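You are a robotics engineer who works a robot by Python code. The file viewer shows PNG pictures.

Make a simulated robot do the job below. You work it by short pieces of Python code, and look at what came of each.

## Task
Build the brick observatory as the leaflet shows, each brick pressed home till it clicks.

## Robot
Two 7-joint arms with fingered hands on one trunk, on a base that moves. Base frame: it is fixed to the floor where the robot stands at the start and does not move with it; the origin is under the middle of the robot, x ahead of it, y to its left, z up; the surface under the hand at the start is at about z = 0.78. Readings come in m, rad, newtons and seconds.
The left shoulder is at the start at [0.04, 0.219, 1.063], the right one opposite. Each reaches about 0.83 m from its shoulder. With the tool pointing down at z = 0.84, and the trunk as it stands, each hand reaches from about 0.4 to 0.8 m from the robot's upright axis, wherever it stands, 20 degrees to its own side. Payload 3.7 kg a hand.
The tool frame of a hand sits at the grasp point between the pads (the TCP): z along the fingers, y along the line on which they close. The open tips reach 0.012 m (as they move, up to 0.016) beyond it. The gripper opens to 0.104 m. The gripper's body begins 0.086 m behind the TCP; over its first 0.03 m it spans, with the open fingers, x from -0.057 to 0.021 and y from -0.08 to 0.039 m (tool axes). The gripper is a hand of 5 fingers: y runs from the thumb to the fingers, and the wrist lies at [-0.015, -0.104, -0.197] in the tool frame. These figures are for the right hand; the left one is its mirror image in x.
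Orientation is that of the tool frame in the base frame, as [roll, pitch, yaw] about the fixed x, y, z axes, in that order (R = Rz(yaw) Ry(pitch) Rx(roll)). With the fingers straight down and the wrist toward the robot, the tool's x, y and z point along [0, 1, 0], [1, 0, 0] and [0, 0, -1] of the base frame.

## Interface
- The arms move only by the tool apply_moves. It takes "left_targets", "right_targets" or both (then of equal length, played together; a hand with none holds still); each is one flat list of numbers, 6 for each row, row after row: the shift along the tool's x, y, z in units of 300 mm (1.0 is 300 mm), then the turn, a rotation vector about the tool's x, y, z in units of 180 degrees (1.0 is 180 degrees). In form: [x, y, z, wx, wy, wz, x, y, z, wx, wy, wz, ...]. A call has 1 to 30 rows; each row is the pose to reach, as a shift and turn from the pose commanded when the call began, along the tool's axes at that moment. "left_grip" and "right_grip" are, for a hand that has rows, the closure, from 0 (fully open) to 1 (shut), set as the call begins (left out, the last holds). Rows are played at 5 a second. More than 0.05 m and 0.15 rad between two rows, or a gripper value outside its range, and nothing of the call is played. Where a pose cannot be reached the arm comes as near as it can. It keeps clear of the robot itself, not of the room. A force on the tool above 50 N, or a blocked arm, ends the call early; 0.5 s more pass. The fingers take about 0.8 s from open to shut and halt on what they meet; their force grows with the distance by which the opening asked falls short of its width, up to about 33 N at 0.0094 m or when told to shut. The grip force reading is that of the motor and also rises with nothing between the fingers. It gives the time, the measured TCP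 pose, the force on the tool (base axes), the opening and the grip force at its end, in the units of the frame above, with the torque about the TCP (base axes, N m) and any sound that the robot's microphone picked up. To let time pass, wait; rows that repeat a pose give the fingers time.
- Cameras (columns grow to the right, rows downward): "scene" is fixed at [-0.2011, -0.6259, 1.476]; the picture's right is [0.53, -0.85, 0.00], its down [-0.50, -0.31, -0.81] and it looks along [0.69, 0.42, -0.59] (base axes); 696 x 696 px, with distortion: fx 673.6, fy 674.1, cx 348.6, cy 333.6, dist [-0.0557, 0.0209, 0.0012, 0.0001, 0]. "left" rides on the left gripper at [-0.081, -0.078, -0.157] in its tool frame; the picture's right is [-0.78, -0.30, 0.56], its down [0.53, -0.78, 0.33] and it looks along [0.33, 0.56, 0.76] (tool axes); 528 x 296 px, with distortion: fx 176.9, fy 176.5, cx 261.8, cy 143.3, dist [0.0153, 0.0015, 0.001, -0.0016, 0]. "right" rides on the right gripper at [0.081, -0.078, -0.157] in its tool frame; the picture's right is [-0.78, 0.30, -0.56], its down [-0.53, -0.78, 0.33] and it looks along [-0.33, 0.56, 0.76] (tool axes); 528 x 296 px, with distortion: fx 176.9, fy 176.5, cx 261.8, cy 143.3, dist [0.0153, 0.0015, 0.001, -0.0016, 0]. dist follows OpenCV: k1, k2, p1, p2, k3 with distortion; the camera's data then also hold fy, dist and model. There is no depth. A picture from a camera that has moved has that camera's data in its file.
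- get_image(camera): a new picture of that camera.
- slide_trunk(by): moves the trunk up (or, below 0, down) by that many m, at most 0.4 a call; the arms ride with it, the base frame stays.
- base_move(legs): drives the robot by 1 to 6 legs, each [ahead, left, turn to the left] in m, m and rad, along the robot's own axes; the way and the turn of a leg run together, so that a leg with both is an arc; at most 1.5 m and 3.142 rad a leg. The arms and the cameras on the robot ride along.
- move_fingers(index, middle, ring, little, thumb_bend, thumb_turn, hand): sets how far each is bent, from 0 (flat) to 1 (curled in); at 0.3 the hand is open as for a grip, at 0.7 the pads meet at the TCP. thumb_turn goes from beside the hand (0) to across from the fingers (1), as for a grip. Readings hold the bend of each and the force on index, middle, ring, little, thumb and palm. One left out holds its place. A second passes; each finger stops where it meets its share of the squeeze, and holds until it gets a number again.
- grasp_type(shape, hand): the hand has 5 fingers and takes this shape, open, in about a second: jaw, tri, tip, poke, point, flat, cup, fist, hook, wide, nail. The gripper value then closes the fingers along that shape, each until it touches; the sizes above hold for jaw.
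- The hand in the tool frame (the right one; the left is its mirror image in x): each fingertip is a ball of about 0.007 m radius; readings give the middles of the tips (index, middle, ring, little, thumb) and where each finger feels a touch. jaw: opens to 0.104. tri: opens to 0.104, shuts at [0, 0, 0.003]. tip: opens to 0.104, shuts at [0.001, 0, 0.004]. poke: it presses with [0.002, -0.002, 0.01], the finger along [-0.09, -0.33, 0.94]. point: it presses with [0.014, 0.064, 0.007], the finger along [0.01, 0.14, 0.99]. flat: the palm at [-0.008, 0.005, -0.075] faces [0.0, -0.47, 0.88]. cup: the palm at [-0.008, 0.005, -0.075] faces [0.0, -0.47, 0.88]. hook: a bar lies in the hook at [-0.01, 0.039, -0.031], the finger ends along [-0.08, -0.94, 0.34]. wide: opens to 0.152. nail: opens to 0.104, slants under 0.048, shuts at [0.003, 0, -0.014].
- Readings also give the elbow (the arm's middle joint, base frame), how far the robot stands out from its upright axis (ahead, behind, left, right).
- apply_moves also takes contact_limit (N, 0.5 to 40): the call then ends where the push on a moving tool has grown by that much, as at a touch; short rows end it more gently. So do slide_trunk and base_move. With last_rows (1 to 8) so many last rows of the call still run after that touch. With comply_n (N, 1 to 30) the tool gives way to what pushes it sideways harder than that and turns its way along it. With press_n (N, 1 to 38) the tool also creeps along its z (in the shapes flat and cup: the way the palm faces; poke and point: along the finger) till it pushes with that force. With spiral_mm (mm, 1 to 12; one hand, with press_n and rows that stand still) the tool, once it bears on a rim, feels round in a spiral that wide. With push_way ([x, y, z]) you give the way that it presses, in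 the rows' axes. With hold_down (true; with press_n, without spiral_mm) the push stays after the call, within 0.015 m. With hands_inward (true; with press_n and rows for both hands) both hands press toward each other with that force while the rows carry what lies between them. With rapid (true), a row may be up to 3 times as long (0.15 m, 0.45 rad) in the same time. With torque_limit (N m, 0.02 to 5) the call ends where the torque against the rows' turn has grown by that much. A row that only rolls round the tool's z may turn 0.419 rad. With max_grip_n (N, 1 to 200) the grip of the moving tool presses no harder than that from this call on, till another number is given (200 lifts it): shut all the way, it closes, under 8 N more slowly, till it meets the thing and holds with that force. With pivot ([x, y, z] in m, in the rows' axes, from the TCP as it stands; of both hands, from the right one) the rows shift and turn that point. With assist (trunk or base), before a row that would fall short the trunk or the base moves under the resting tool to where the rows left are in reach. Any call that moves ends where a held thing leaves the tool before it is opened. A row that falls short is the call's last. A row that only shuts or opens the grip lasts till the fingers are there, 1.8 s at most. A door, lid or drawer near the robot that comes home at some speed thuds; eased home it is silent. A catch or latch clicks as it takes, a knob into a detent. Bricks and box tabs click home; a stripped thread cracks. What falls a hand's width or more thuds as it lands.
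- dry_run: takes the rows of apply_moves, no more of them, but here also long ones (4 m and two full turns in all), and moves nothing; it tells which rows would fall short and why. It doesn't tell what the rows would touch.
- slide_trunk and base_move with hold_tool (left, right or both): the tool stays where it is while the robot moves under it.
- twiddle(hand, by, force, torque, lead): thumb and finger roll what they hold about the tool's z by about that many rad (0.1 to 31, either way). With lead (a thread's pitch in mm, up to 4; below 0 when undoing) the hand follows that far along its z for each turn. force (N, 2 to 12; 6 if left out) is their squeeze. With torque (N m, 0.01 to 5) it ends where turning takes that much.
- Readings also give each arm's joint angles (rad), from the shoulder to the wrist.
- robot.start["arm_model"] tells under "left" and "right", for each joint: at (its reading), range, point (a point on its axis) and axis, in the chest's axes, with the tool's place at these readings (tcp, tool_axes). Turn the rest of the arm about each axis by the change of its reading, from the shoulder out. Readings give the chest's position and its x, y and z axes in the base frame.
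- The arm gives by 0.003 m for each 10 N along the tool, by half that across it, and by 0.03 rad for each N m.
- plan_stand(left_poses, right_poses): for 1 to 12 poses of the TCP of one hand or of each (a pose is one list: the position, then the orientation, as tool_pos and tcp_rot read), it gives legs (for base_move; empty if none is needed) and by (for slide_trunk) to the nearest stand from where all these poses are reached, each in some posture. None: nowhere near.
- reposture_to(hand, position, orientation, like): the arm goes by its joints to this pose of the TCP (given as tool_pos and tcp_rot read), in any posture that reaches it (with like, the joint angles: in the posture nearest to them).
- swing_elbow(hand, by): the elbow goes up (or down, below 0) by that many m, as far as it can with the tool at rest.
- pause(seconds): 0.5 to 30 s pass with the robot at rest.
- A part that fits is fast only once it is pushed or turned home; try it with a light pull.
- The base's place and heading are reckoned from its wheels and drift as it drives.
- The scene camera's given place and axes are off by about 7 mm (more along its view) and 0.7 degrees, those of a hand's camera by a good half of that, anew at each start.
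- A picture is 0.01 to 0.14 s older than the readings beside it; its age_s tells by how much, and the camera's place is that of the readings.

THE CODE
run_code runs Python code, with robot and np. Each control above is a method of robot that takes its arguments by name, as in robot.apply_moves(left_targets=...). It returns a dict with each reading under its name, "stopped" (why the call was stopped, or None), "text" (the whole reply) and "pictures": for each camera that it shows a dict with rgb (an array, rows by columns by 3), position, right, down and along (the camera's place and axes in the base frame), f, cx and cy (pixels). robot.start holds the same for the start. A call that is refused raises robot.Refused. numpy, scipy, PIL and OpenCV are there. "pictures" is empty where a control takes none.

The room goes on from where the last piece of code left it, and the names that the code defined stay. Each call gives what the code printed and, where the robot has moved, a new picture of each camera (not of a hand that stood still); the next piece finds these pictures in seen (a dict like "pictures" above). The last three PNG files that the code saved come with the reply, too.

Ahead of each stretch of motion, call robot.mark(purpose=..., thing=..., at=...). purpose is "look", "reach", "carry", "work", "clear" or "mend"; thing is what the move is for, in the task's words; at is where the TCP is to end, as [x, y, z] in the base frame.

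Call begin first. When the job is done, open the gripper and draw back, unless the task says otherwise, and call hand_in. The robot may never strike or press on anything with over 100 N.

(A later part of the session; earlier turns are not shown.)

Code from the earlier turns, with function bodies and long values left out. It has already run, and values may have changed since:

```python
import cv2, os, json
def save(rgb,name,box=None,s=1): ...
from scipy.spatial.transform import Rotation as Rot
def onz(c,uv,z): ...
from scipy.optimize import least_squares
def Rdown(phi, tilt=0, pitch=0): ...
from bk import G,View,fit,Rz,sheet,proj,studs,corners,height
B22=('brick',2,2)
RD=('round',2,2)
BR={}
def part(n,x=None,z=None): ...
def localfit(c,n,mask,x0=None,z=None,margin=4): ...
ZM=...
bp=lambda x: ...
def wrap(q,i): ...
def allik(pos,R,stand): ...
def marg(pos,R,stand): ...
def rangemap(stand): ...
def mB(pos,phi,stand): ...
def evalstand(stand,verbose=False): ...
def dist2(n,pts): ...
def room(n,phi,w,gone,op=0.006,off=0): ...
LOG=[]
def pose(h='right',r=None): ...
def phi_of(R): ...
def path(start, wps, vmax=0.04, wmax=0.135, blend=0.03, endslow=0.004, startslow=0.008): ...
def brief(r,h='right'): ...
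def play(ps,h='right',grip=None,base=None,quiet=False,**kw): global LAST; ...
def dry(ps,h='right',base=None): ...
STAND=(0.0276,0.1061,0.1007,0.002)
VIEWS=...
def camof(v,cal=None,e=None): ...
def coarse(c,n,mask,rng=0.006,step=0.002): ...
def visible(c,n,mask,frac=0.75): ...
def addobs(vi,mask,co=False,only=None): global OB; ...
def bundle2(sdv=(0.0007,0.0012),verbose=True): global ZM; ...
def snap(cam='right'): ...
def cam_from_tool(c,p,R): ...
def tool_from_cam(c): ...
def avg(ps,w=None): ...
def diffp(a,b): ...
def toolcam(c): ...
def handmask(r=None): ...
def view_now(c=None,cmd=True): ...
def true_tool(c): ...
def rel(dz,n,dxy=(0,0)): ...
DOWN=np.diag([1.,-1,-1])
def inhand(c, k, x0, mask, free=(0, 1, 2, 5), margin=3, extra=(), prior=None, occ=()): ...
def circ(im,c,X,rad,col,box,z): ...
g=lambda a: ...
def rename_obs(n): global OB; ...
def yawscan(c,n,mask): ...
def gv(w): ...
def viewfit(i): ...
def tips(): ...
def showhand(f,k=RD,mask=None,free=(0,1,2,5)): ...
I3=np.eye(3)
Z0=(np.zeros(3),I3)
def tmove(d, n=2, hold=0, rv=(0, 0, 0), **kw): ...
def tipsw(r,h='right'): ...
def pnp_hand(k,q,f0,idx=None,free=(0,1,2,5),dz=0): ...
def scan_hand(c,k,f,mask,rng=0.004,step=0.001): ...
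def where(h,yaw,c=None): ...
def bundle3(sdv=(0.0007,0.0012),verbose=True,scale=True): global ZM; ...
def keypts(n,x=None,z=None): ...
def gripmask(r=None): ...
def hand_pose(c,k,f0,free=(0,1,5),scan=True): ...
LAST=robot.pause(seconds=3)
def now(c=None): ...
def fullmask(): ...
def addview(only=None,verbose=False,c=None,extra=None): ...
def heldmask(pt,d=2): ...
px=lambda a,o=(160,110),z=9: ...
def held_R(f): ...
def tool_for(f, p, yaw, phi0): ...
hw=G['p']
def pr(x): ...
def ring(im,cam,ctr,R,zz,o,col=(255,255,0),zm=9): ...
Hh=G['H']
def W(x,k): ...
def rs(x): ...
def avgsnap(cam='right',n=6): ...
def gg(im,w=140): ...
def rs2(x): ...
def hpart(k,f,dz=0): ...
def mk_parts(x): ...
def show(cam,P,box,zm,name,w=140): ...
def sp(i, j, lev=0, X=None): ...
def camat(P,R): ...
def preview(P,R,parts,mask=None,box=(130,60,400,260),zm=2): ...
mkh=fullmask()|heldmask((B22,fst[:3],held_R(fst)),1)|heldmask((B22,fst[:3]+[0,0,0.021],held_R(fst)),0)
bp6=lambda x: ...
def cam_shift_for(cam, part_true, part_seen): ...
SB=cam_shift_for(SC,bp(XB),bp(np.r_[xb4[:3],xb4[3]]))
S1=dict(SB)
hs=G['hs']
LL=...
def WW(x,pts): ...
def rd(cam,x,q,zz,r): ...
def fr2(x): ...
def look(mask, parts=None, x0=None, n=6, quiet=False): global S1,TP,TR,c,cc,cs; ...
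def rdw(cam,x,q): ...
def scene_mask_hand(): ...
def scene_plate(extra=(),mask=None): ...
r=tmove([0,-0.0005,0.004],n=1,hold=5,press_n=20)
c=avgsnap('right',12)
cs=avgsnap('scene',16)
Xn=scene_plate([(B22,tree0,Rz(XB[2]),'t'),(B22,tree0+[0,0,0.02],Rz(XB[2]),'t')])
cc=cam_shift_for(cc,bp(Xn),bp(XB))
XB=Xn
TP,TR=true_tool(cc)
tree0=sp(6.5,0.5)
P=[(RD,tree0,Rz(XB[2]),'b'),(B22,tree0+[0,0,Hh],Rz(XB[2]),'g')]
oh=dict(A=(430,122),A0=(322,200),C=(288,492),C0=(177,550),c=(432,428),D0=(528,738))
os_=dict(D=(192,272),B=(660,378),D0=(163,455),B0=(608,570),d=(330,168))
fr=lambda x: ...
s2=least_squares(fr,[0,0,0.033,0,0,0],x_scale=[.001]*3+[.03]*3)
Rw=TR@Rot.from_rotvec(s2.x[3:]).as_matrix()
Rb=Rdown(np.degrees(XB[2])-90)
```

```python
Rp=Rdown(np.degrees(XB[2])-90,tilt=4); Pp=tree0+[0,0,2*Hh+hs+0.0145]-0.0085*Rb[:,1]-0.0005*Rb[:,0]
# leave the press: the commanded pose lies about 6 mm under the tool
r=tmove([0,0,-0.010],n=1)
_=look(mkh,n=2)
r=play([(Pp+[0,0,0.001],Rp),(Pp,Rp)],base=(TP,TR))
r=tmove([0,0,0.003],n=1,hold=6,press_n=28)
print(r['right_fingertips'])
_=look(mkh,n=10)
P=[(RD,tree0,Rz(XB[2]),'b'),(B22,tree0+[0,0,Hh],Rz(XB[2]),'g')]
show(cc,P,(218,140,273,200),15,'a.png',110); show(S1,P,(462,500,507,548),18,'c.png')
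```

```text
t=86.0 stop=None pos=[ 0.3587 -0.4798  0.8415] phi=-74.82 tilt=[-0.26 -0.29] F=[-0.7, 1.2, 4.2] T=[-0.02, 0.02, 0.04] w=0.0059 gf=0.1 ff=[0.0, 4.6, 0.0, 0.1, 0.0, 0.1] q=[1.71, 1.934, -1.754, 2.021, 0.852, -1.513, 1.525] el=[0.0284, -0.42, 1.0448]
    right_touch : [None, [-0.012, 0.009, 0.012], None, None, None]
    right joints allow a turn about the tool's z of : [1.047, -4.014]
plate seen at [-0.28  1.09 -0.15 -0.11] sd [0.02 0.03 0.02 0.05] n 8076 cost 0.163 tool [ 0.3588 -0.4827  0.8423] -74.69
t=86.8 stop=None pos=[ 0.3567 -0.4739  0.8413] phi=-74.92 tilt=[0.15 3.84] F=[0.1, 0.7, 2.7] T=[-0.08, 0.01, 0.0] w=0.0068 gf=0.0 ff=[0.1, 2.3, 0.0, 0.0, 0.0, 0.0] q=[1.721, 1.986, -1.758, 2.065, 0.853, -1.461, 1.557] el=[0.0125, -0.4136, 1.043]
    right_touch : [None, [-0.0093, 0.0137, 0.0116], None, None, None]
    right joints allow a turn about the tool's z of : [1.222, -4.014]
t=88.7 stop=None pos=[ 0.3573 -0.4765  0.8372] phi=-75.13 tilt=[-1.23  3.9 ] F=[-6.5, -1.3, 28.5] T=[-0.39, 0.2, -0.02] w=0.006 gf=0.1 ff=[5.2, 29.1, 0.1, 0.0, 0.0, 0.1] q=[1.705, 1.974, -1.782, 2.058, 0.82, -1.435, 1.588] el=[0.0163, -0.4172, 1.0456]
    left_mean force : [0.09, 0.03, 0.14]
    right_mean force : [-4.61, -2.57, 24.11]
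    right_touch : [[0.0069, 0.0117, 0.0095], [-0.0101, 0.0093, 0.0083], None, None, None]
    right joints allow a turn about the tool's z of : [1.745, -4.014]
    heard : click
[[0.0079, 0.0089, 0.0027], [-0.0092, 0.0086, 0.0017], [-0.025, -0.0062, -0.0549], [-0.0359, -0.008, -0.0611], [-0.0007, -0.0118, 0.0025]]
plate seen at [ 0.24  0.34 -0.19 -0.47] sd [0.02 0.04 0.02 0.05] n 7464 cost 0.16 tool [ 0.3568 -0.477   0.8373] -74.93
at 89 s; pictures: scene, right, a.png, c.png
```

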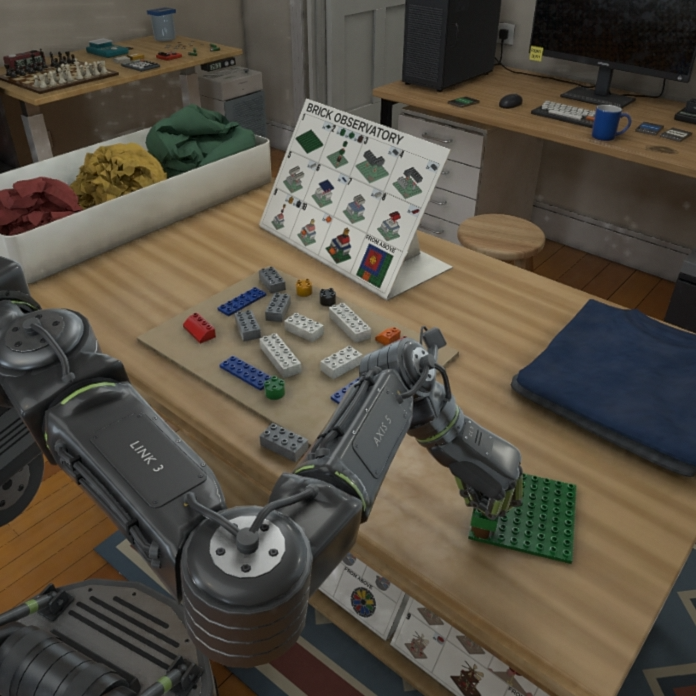

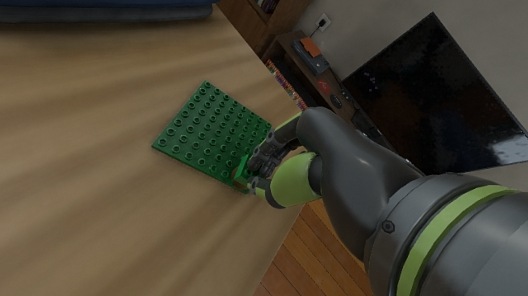

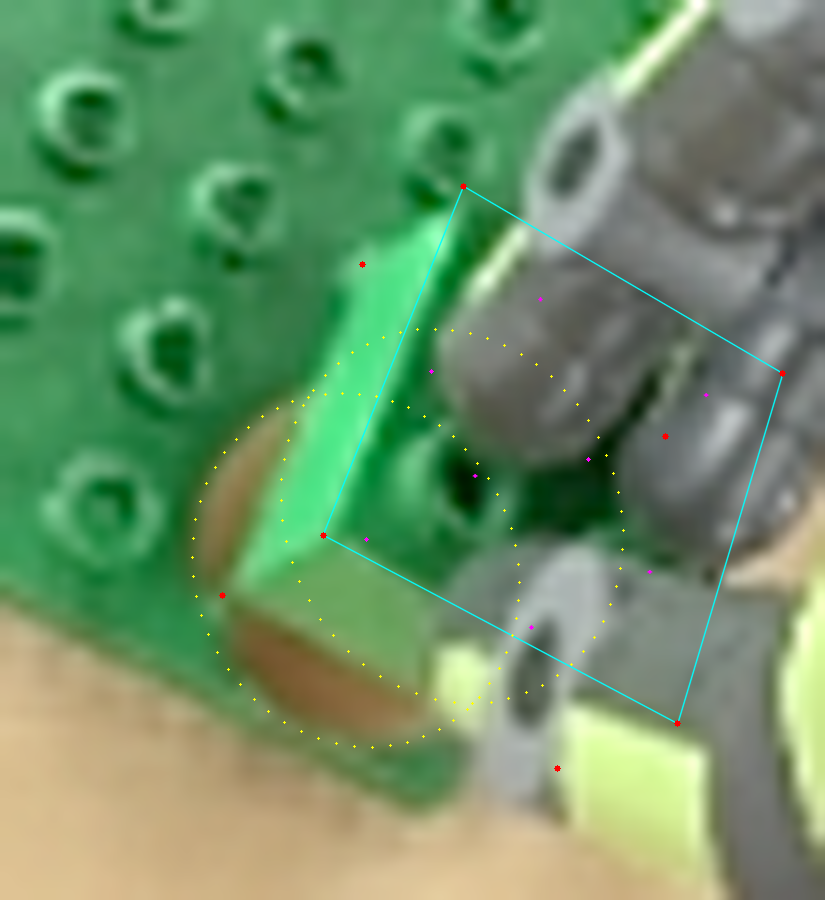

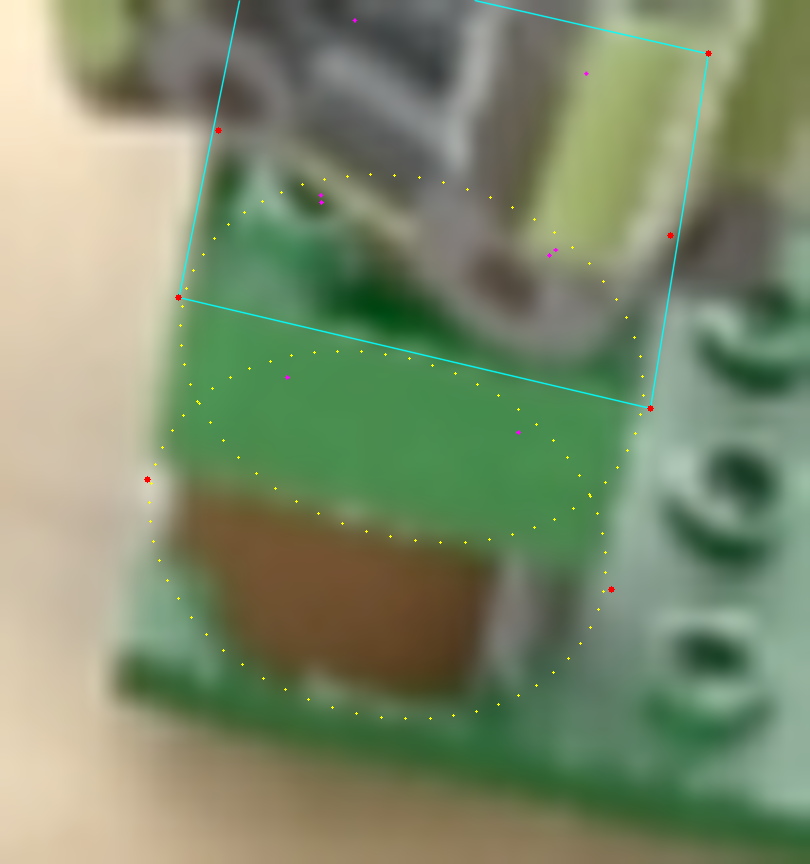

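```python
BUILT=[(RD,(6.5,0.5),0,0,'brown'),(B22,(6.5,0.5),Hh,0,'gsq')]
def built(X=None):
    X=XB if X is None else X
    return [bp(X)]+[(k,sp(ij[0],ij[1],lev,X),Rz(X[2]+a),n) for k,ij,lev,a,n in BUILT]
print({n:(BR[n]['x'][:2].round(4).tolist(),round(np.degrees(BR[n]['x'][2]),1)) for n in BR if not BR[n].get('gone')})
def plan_view(marks=(),name='a.png',x0=0.30,x1=0.76,y0=-0.30,y1=0.18,s=2200):
    im=np.full((int((x1-x0)*s),int((y1-y0)*s),3),235,np.uint8); f=lambda p:(int((y1-p[1])*s),int((x1-p[0])*s))
    for n in BR:
        if BR[n].get('gone') and n!='g1': continue
        k,p,R,_=part(n); col=(60,60,220) if k[0]=='plate' else (90,90,90)
        if k[0]=='round': cv2.circle(im,f(p),int(hw*s),col,2)
        else: cv2.polylines(im,[np.array([f(a) for a in (corners(k)[:4]@R.T+p)])],True,col,2)
        for a in studs(k)@R.T+p: cv2.circle(im,f(a),int(G['rs']*s),col,1)
        cv2.putText(im,n,f(p),0,0.6,(200,0,0),2)
    for P,R,w in marks:
        for xx,sg,ext in((0.009,1,0.018),(-0.009,1,0.018),(0,-1,0.008)):
            a=P+R@[xx,sg*(w/2+0.007),0]; b=P+R@[xx,sg*(w/2+0.007+ext),0]; cv2.line(im,f(a),f(b),(0,160,0),2); cv2.circle(im,f(a),int(0.0075*s),(0,160,0),2); cv2.circle(im,f(b),int(0.008*s),(120,200,120),1)
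    save(im,name)
Rg=Rdown(-35); Pg=np.r_[BR['ground']['x'][:2],ZM+0.0175]+0.00275*Rg[:,0]
plan_view([(Pg,Rg,0.042)]); print(mB(Pg,-35,STAND))
```

```text
{'g2': ([0.5365, 0.0444], np.float64(-126.9)), 'g3': ([0.6122, 0.0341], np.float64(-157.7)), 'g4': ([0.6838, 0.104], np.float64(-120.8)), 'w6a': ([0.4983, -0.0574], np.float64(-118.0)), 'w6b': ([0.6433, -0.1027], np.float64(-117.6)), 'w4a': ([0.5376, -0.1535], np.float64(164.4)), 'w4b': ([0.5865, -0.0427], np.float64(-94.6)), 'p1': ([0.504, -0.2086], np.float64(167.7)), 'p2': ([0.4376, -0.0342], np.float64(-96.0)), 'p3': ([0.5995, 0.1099], np.float64(171.9)), 'ground': ([0.4245, -0.1027], np.float64(85.1)), 'black': ([0.6898, -0.024], np.float64(44.7)), 'gold': ([0.6927, 0.0331], np.float64(44.4)), 'r1': ([0.6235, -0.2369], np.float64(-109.8)), 'r2': ([0.484, 0.1125], np.float64(-108.7)), 'or': ([0.6454, -0.1797], np.float64(170.4))}
0.10887953248509996
at 89 s; pictures: a.png
```

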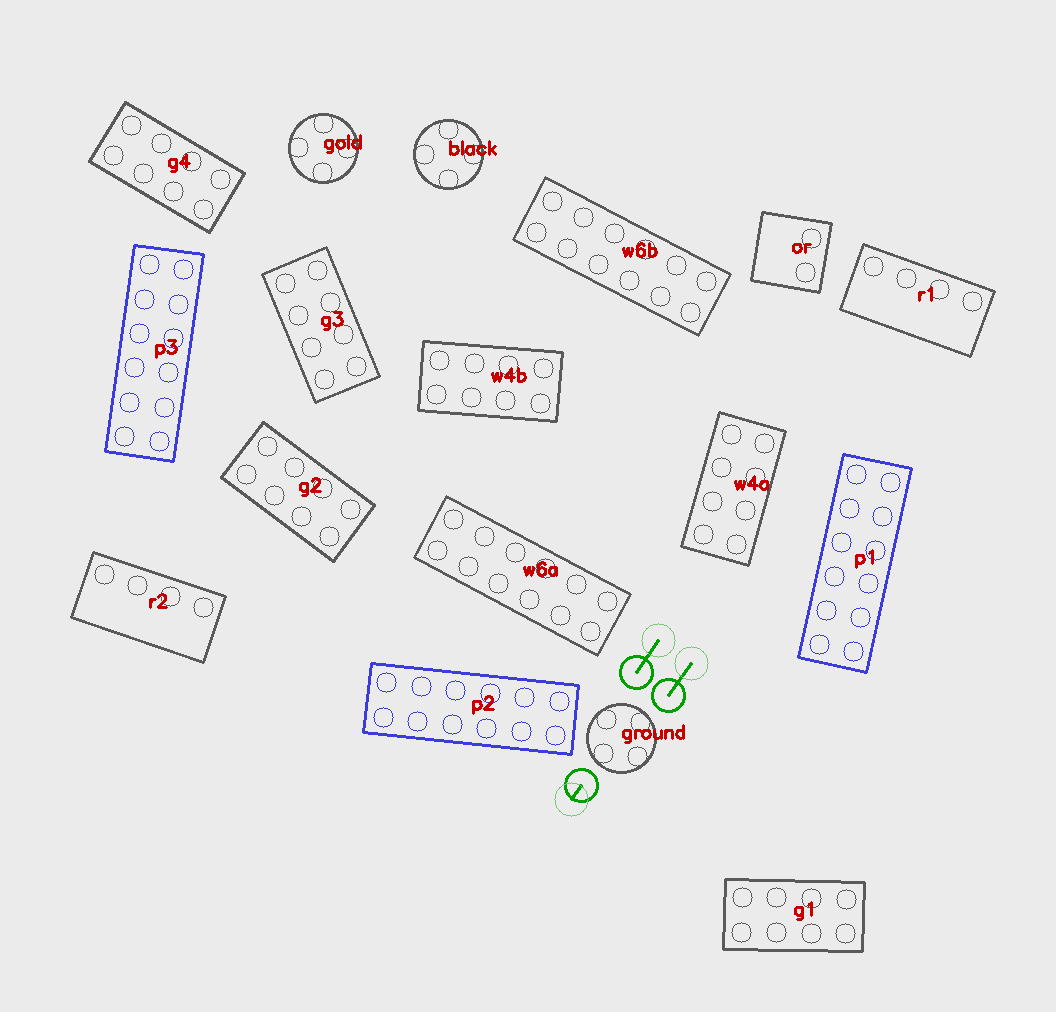

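```python
def cmd_pose(R=None):
    # commanded pose, reckoned from the true one and the arm's give under the present force
    F=np.array(LAST['right_wrist_force']); F=F if np.linalg.norm(F)>2 else 0*F; Ft=TR.T@F
    return TP-TR@(Ft*[0.00015,0.00015,0.0003]),(TR if R is None else R)
def go(wps,base,grip=None,hold=1,blend=0.06,**kw):
    pk={k:kw.pop(k) for k in('startslow','endslow','vmax') if k in kw}
    ps=path(base,wps,blend=blend,**pk); t=dry(ps,base=base)
    if 'every row is in reach' not in t: print('NOT MOVED:',t); return None
    print(len(ps),'rows'); return play(ps+[ps[-1]]*hold,base=base,grip=grip,**kw)
Rg=Rdown(-30); Pg=np.r_[BR['ground']['x'][:2],ZM+0.0175]+0.00275*Rg[:,0]; print(mB(Pg,-30,STAND))
b=cmd_pose(Rp)
robot.mark(purpose='reach',thing='green round brick',at=Pg.tolist())
r=go([(b[0]+[0,0,0.05],Rp),(np.r_[Pg[:2]+[0,-0.03],0.89],Rg),(Pg+[0,0,0.04],Rg)],b,grip=gv(0.042))
c=avgsnap(); save(gg(c['rgb']),'b.png',(170,90,330,230),6)
cs=avgsnap('scene',10); S1=dict(SB); S1['rgb']=cs['rgb']; show(S1,built(),(455,460,590,570),7,'c.png')
```

```text
0.08936876301341234
15 rows
t=92.7 stop=None pos=[ 0.428  -0.098   0.8391] phi=-30.47 tilt=[-0.03  0.06] F=[0.0, 0.3, 0.8] T=[-0.01, 0.0, 0.0] w=0.0433 gf=0.1 ff=[0.0, 0.0, 0.0, 0.0, 0.1, 0.1] q=[1.599, 1.026, -1.724, 2.445, 0.904, -1.775, 2.025] el=[0.2931, -0.3497, 1.0694]
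    right joints allow a turn about the tool's z of : [1.047, -4.712]
at 93 s; pictures: scene, right, left, b.png, c.png
```

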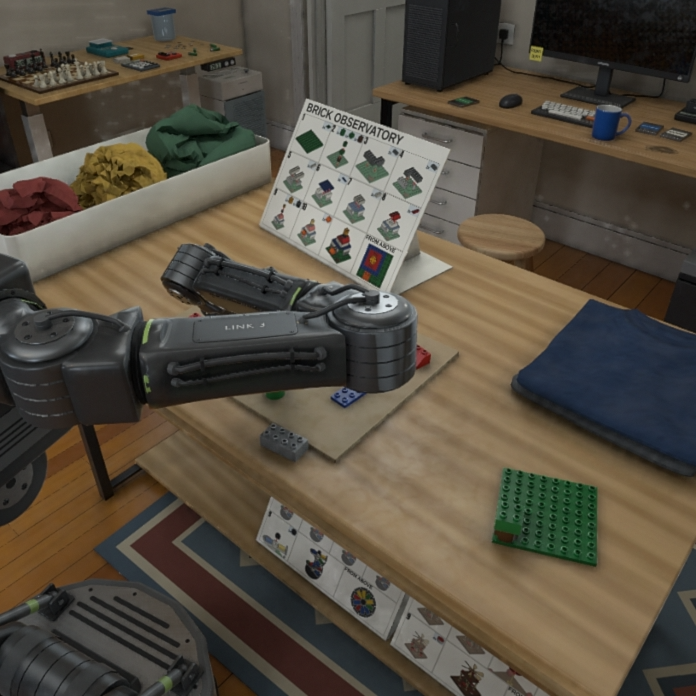

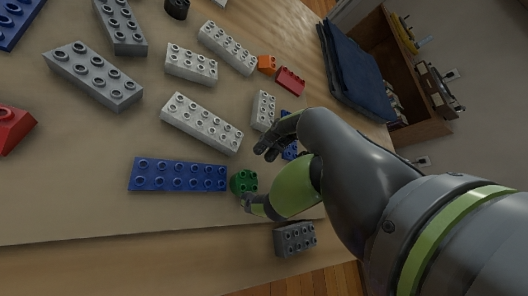

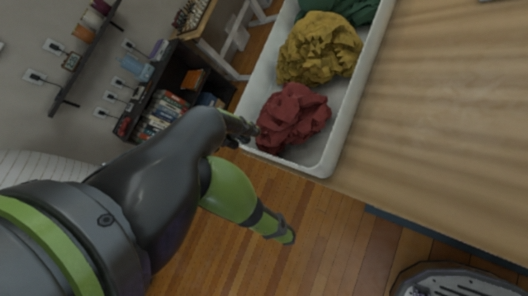

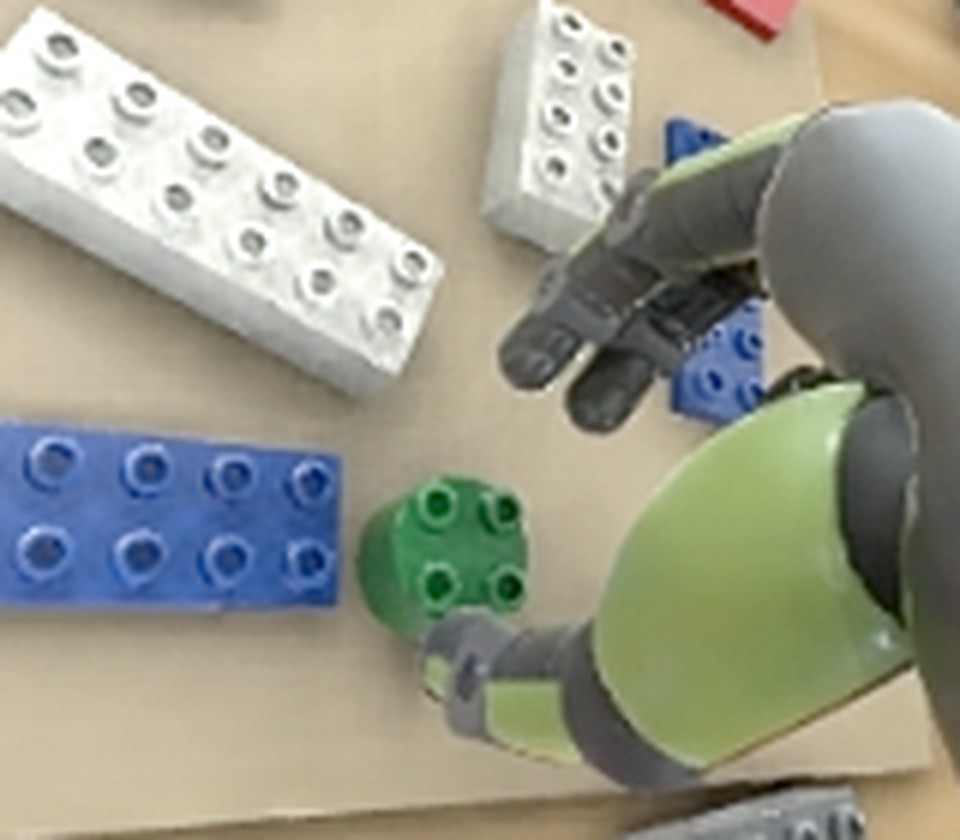

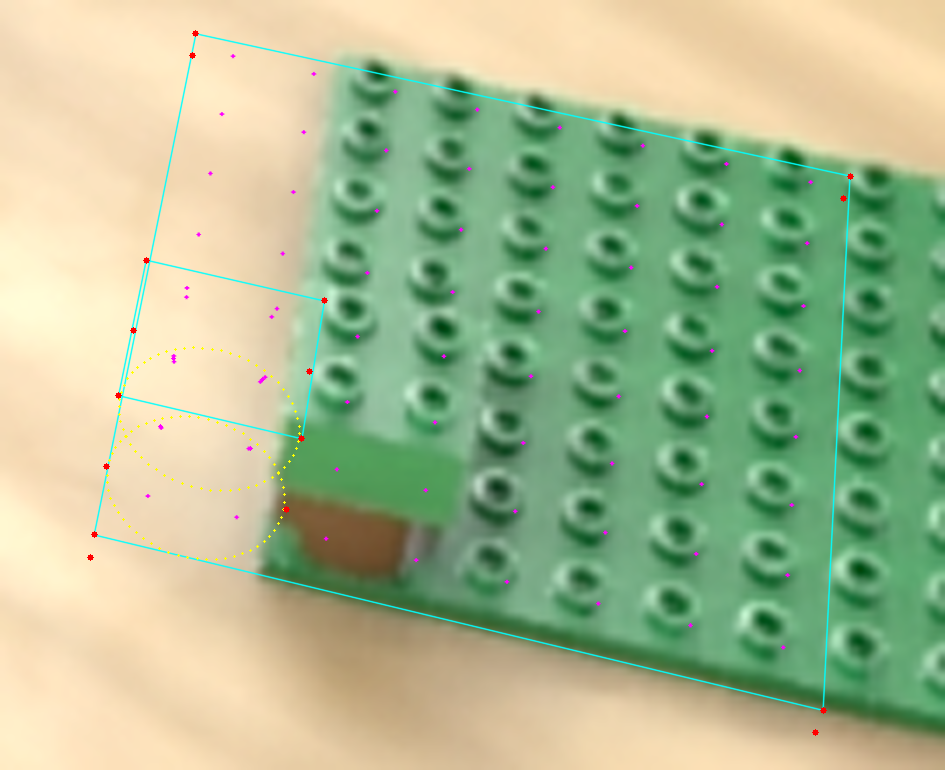

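```python
XB0=XB.copy()
q=px([(375,77),(878,178),(487,560),(858,645)],(455,460),7); Pq=onz(S1,q,XB[3]+G['hb']+hs)
ref=np.array([sp(0,0),sp(0,6),sp(7,2),sp(7,6)])
def rigid2(A,B):
    a,b=A.mean(0),B.mean(0); M=(A-a).T@(B-b); an=np.arctan2(M[0,1]-M[1,0],M[0,0]+M[1,1]); return an,b-Rz(an)[:2,:2]@a
an,t_=rigid2(ref[:,:2],Pq[:,:2]); XB[:2]=Rz(an)[:2,:2]@XB[:2]+t_; XB[2]+=an
def scene_model(mask=None,quiet=False):
    global XB
    x=XB[:3].copy()
    for rep in range(2):
        v=View(S1,built(np.r_[x,XB[3]]),3,S=3,mask=mask); x,sd,cost=fit([v],lambda x:[built(np.r_[x,XB[3]])],x,[.0006,.0006,.008])
    if not quiet: print('scene: plate moved by',((x-XB[:3])*[1000,1000,57.3]).round(2),'cost',round(cost,3),v.n,'-> total from start',((x-XB0[:3])*[1000,1000,57.3]).round(1))
    XB=np.r_[x,XB[3]]; return v
v=scene_model(); print(XB); save(v.show(built(),5),'c.png')
print(LAST['chest position'])
i=addview(verbose=True,c=c); cc=camof(VIEWS[i]); TP,TR=true_tool(cc); print(TP,phi_of(TR))
x,sd,cost,v=localfit(cc,'ground',fullmask()); print(x,np.degrees(x[2]),sd,cost); save(v.show([part('ground',x)],10),'a.png')
```

```text
scene: plate moved by [ 0.23 -0.15  0.03] cost 0.171 9463 -> total from start [ 11.3 -26.    0.5]
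[ 0.4287 -0.5429  0.2755  0.7809]
[0.0282, 0.1065, 1.0644]
[('g2', [-0.2, -0.1, 0.3]), ('g3', [0.1, -0.1, -0.1]), ('w6a', [0.2, 0.3, 0.4]), ('w6b', [-0.2, -0.0, -0.1]), ('w4a', [0.4, -0.1, -0.0]), ('w4b', [-0.3, -0.4, 0.3]), ('p2', [-0.1, 0.2, 0.2]), ('ground', [0.2, 0.1, -0.9]), ('r1', [0.3, -0.1, 0.4]), ('or', [0.1, -0.5, 0.6])] [ 0.8 -0.  -0.4  0.4 -2.2 -1.7]
[ 0.4286 -0.0989  0.84  ] -30.37955372806298
[ 0.4247 -0.1027  1.4687] 84.14961208375922 [0.0001 0.0001 0.0045] 0.09569551844716939
at 93 s; pictures: c.png, a.png
```

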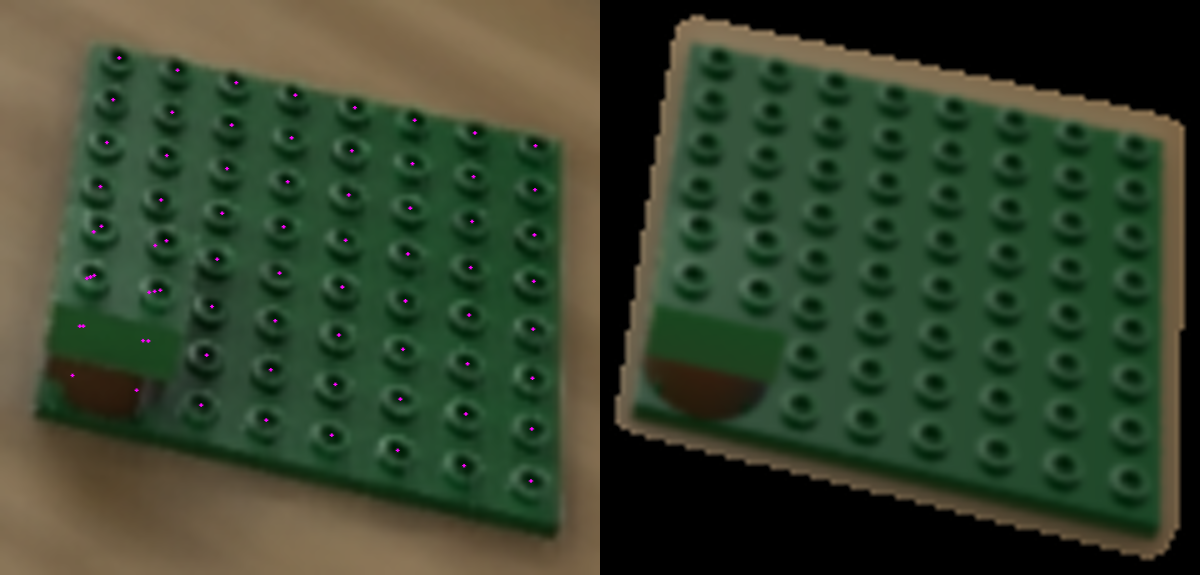

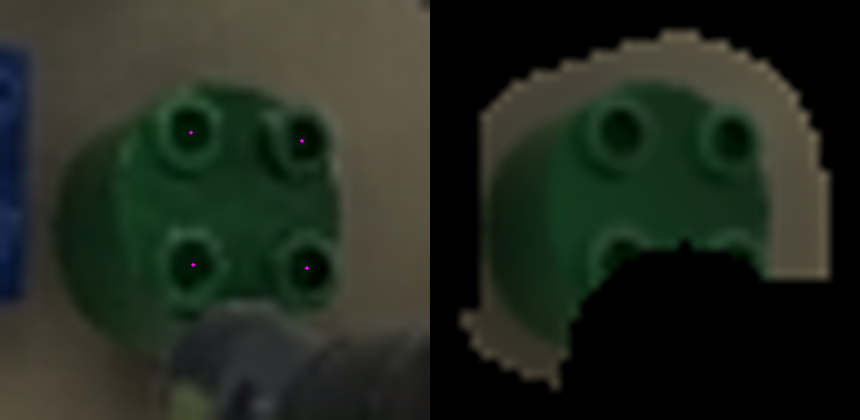

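```python
BR['ground']['x']=x
Rg=Rdown(phi_of(TR)); Pg=np.r_[x[:2],ZM+0.0175]+0.00275*Rg[:,0]
r=go([(Pg+[0,0,0.022],Rg),(Pg,Rg)],(TP,TR),blend=0.012)
c=avgsnap(); save(gg(c['rgb']),'b.png',(215,135,295,215),12)
i=addview(verbose=True,c=c); cc=camof(VIEWS[i]); TP,TR=true_tool(cc); print(TP,phi_of(TR)); print('brick in tool',TR.T@(np.r_[x[:2],ZM]-TP)*1000)
fo=np.r_[TR.T@(np.r_[x[:2],ZM]-TP),0,0,0]; Rr=TR.T@Rz(x[2])@DOWN.T; fo[5]=np.arctan2(Rr[1,0],Rr[0,0])
f,sd,cost,v,pt=inhand(c,RD,fo,fullmask(),free=(0,1,5)); print(f.round(4),sd,cost)
```

```text
4 rows
t=94.2 stop=None pos=[ 0.4245 -0.0987  0.8029] phi=-30.47 tilt=[-0.03  0.06] F=[-0.1, 0.0, 0.4] T=[0.0, 0.0, -0.02] w=0.0433 gf=0.0 ff=[0.0, 0.0, 0.1, 0.0, 0.0, 0.0] q=[1.538, 1.019, -1.819, 2.435, 0.782, -1.723, 2.073] el=[0.2965, -0.3457, 1.0551]
    right joints allow a turn about the tool's z of : [0.873, -4.887]
[('g2', [0.0, -0.1, 0.2]), ('w6a', [0.3, 0.4, 0.5]), ('w6b', [-0.1, -0.3, -0.1]), ('w4a', [0.3, -0.2, 0.1]), ('w4b', [-0.2, -0.4, 0.2]), ('p2', [-0.2, 0.1, 0.2]), ('r1', [0.2, -0.2, 0.5]), ('or', [0.3, -0.5, 0.1])] [ 0.3 -0.6  0.9  1.2 -3.9 -2.9]
[ 0.4252 -0.1003  0.8025] -30.301306310645504
brick in tool [-2.4177  0.8092 16.4533]
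[-0.0024  0.0008  0.0165  0.      0.     -0.4192] [0.0001 0.0001 0.0066] 0.18364426354525953
at 94 s; pictures: scene, right, b.png
```

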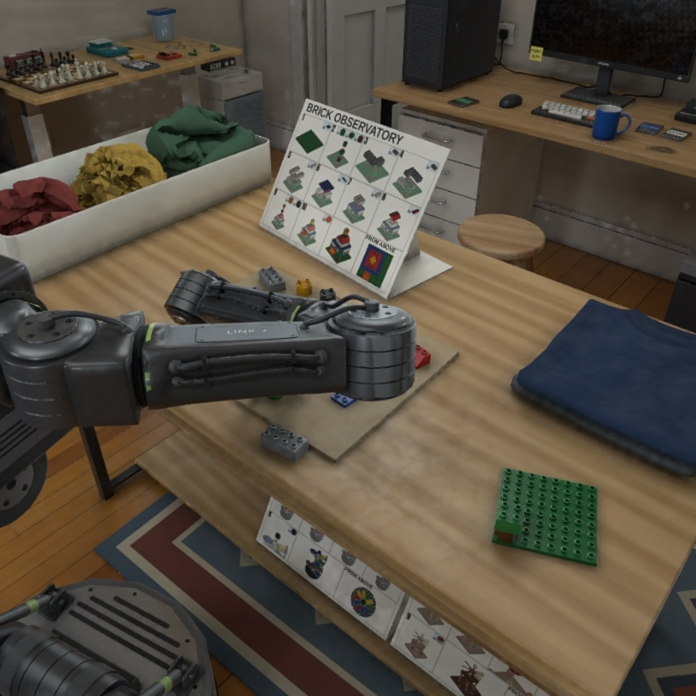

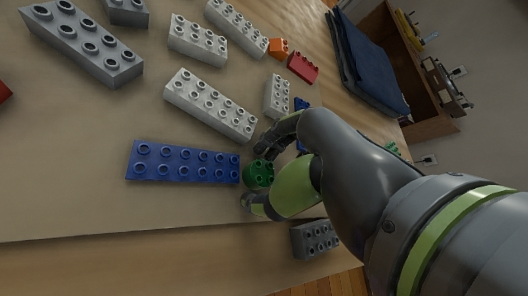

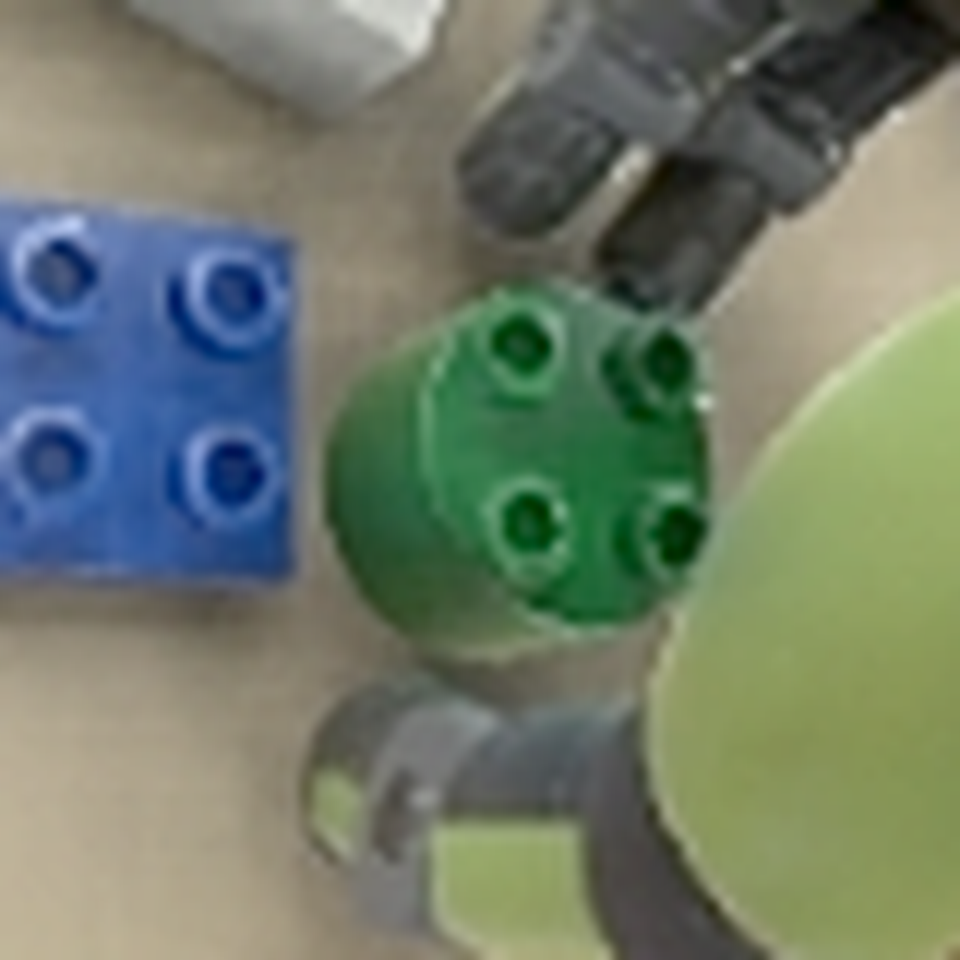

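```python
r=robot.move_fingers(hand='right',index=0.617,middle=0.617,thumb_bend=0.628); LAST=r; LOG.append({k:v for k,v in r.items() if k!='pictures'}); brief(r); print(r['right_bend'],r['right_fingertips'])
robot.mark(purpose='carry',thing='green round brick, to the top of the tree',at=(sp(6.5,0.5,2*Hh)+[0,0,0.0165]).tolist())
r=play([(np.array([0,0,-z_]),I3) for z_ in (0.005,0.015,0.03)],base=Z0); print(r['right_bend'],r['right_fingertips'])
c=avgsnap(); save(gg(c['rgb']),'b.png',(215,135,295,215),12)
```

```text
t=95.4 stop=None pos=[ 0.4245 -0.0989  0.8032] phi=-30.47 tilt=[-0.03  0.06] F=[-0.5, 0.4, 0.6] T=[0.03, 0.01, 0.02] w=0.026 gf=5.2 ff=[2.7, 2.3, 0.0, 0.0, 5.1, 0.0] q=[1.538, 1.019, -1.819, 2.435, 0.784, -1.723, 2.073] el=[0.2965, -0.3457, 1.0551]
    left_mean force : [0.11, 0.0, -0.23]
    right_mean force : [-0.07, -0.06, 0.22]
    right_touch : [[0.0039, 0.0133, 0.0038], [-0.008, 0.0141, 0.0054], None, None, [-0.0003, -0.0155, 0.0041]]
[0.6, 0.6, 0.95, 0.96, 0.61, 1.0] [[0.0062, 0.0192, 0.0037], [-0.0107, 0.019, 0.0048], [-0.025, -0.0062, -0.0549], [-0.0359, -0.008, -0.0611], [0.0013, -0.0213, 0.0046]]
t=96.5 stop=None pos=[ 0.4242 -0.1021  0.8318] phi=-30.07 tilt=[0.03 0.11] F=[-0.4, 0.5, -0.3] T=[0.01, -0.03, -0.03] w=0.0256 gf=7.7 ff=[4.1, 4.1, 0.1, 0.1, 7.3, 0.1] q=[1.599, 1.038, -1.752, 2.459, 0.88, -1.759, 2.03] el=[0.2935, -0.3552, 1.0681]
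    right_touch : [[0.0039, 0.0154, 0.0039], [-0.0079, 0.0152, 0.0057], None, None, [-0.0002, -0.0152, 0.004]]
    right joints allow a turn about the tool's z of : [1.047, -4.887]
[0.61, 0.6, 0.95, 0.96, 0.62, 1.0] [[0.0062, 0.0192, 0.0037], [-0.01, 0.019, 0.0048], [-0.025, -0.0062, -0.0549], [-0.0359, -0.008, -0.0611], [0.0013, -0.0213, 0.0046]]
at 96 s; pictures: scene, right, b.png
```

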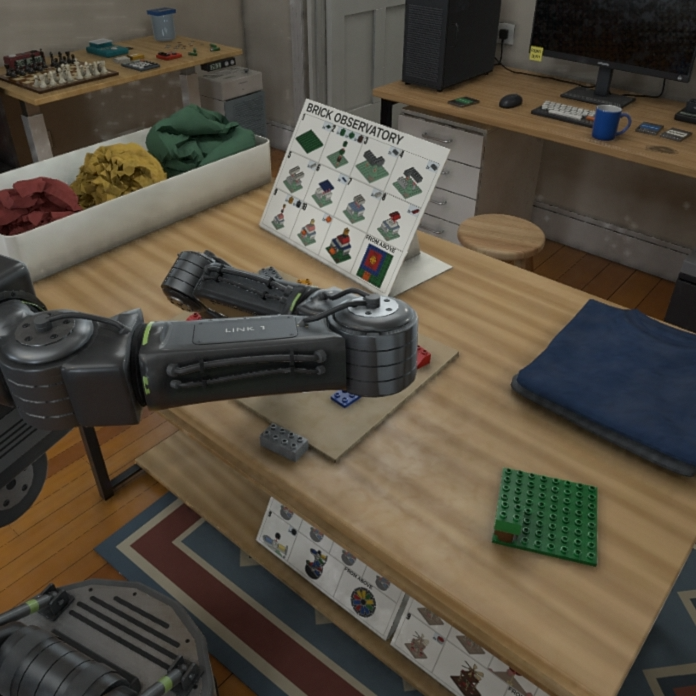

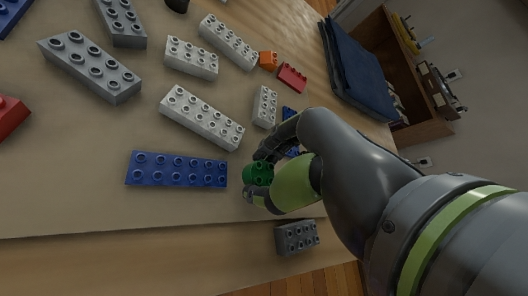

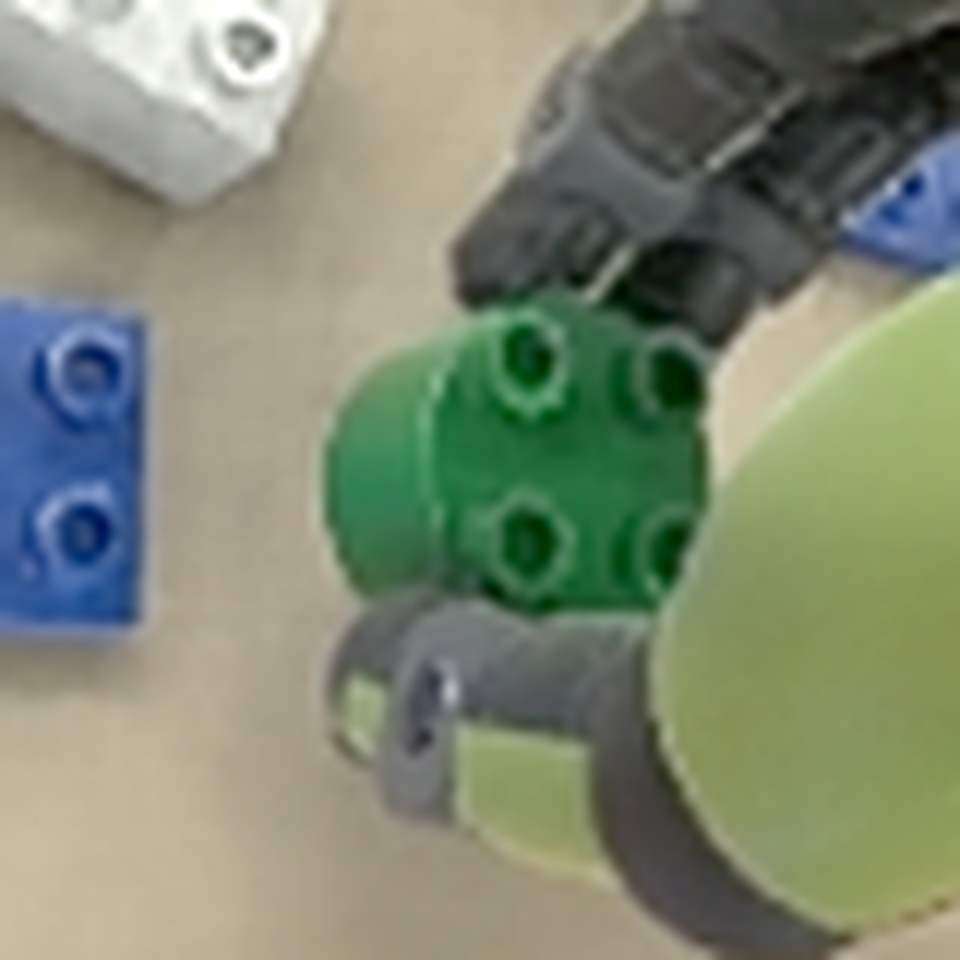

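```python
f1,sd,cost,v,pt=inhand(c,RD,f,gripmask(),free=(0,1,5)); print(f1.round(4),sd,cost)
f2,sd,cost,v,pt2=inhand(c,RD,f1,gripmask(),free=(0,1,3,4,5)); print(f2.round(4),sd,cost)
save(v.show([pt2],10),'a.png')
fh=f1
i=addview(verbose=True,c=c,extra=heldmask(pt)); cc=camof(VIEWS[i]); TP,TR=true_tool(cc); print(TP,phi_of(TR)); BR['ground']['gone']=True
tg=sp(6.5,0.5,2*Hh); Pt,Rt=tool_for(fh,tg,XB[2],-20); print(Pt,phi_of(Rt))
r=go([(TP+[0,-0.01,0.05],TR),(Pt+[0,0.03,0.05],Rt),(Pt+[0,0,0.022],Rt)],(TP,TR))
mkh=fullmask()|heldmask(pt,1)
_=look(mkh,built)
show(cc,built(),(200,110,320,220),8,'a.png',110); show(S1,built(),(470,460,570,560),9,'c.png')
```

```text
[-0.0029 -0.0002  0.0165  0.      0.     -0.4014] [0.0001 0.0001 0.0075] 0.3043878113546351
[-0.0017  0.0015  0.0165 -0.0821  0.0668 -0.423 ] [0.0001 0.0002 0.0074 0.0067 0.0073] 0.2780309437070036
[('g2', [-0.1, -0.1, 0.3]), ('w6a', [0.2, 0.4, 0.2]), ('w6b', [-0.1, -0.2, -0.2]), ('w4a', [0.3, -0.0, -0.3]), ('w4b', [-0.3, -0.4, 0.4]), ('p2', [-0.1, 0.2, 0.2]), ('r1', [0.4, 0.1, 0.7]), ('or', [0.2, -0.5, -0.7])] [ 0.2 -0.7 -0.9  0.8 -2.9 -0.7]
[ 0.4249 -0.1015  0.8323] -29.98991527624425
[ 0.3708 -0.5073  0.8415] -7.2134942259436965
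15 rows
t=100.5 stop=None pos=[ 0.3694 -0.5045  0.8642] phi=-7.26 tilt=[-0.03 -0.23] F=[0.4, -0.6, -0.2] T=[0.04, 0.01, 0.01] w=0.0255 gf=7.7 ff=[4.1, 3.8, 0.0, 0.0, 7.1, 0.1] q=[1.82, 2.073, -1.682, 1.7, 1.562, -1.051, -0.168] el=[-0.0115, -0.4032, 1.0307]
    right_touch : [[0.0039, 0.015, 0.0041], [-0.0082, 0.0154, 0.0047], None, None, [0.0, -0.0164, 0.0047]]
    right joints allow a turn about the tool's z of : [2.094, -1.92]
plate seen at [-0.94  0.34  0.01 -0.52] sd [0.07 0.05 0.04 0.1 ] n 2719 cost 0.189 tool [ 0.3699 -0.5056  0.8649] -7.24
at 101 s; pictures: scene, right, a.png, c.png
```

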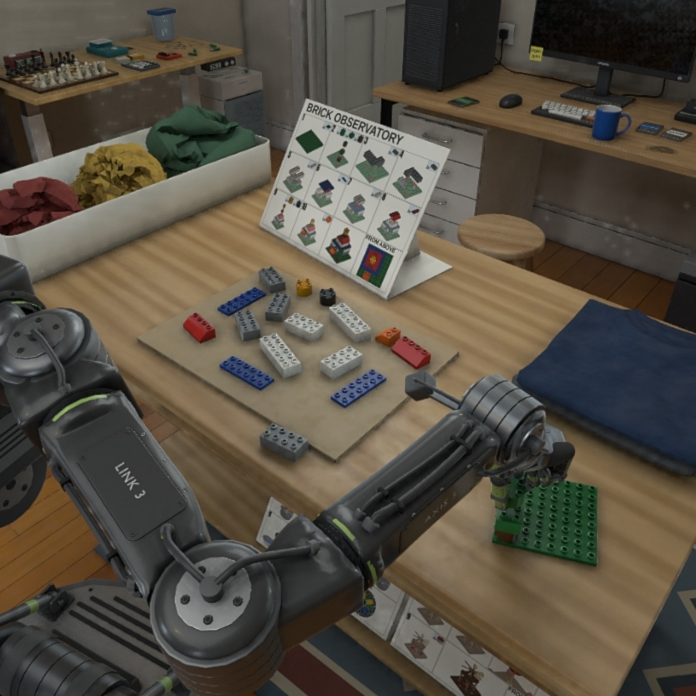

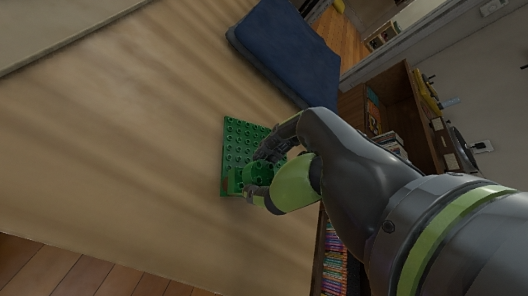

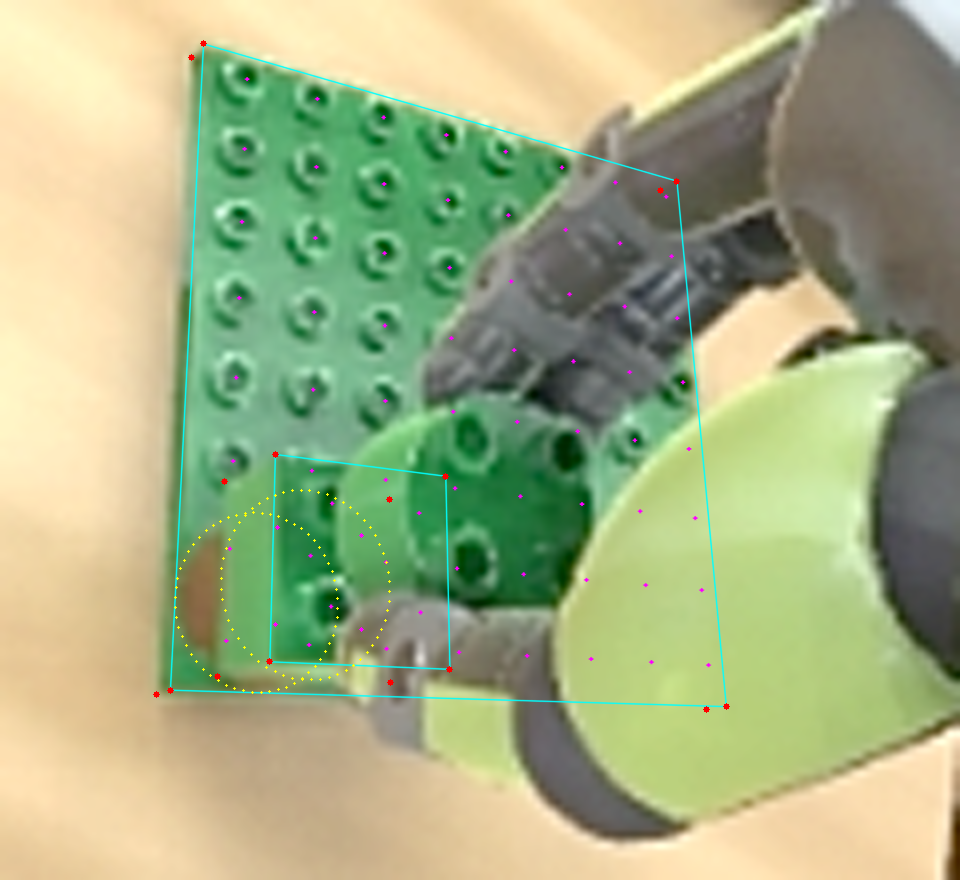

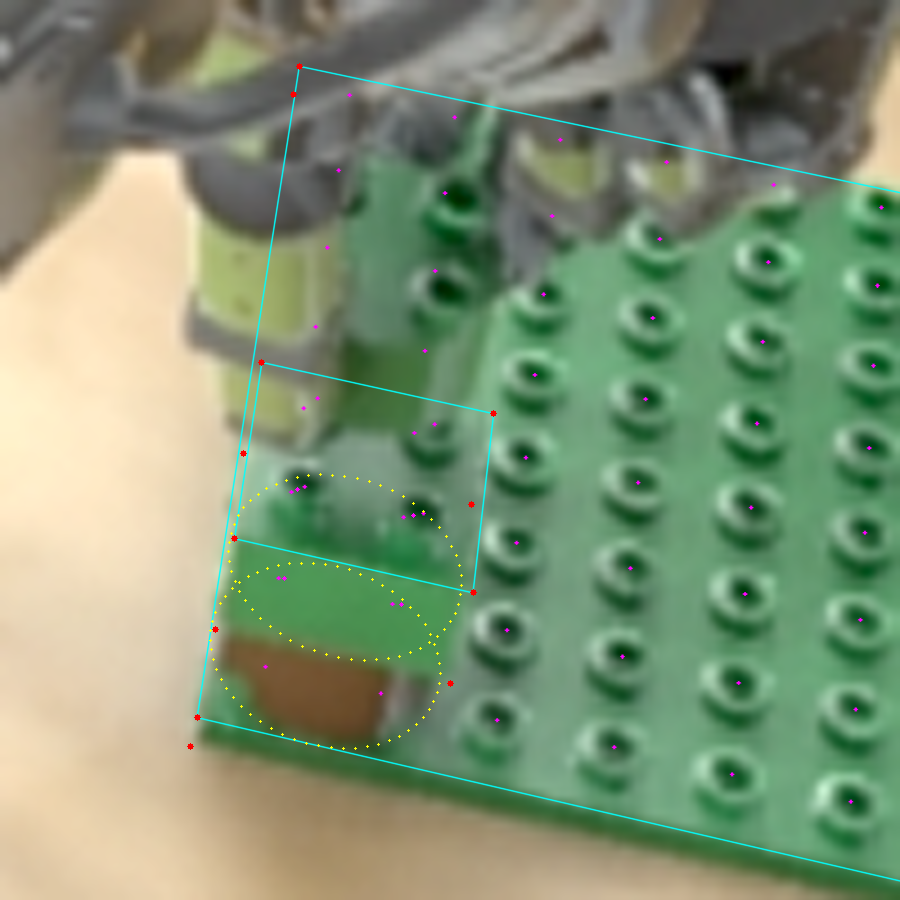

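```python
def hp_(k,f,key='h'):
    R=held_R(f); return (k,TP+TR@np.array(f[:3]),TR@R,key)
print(proj(S1,(studs(RD)+[0,0,hs])@hp_(RD,fh)[2].T+hp_(RD,fh)[1]), px([(457,198),(447,290)],(470,460),9))
save(gg(c['rgb'],110),'b.png',(236,152,282,194),20)
fo=f.copy(); print('on the mat',fo.round(4))
```

```text
[[521.6483 482.8128]
 [520.4302 492.6827]
 [508.2079 479.9695]
 [506.7871 489.7548]] [[520.2778 481.5   ]
 [519.1667 491.7222]]
on the mat [-0.0024  0.0008  0.0165  0.      0.     -0.4192]
at 101 s; pictures: b.png
```

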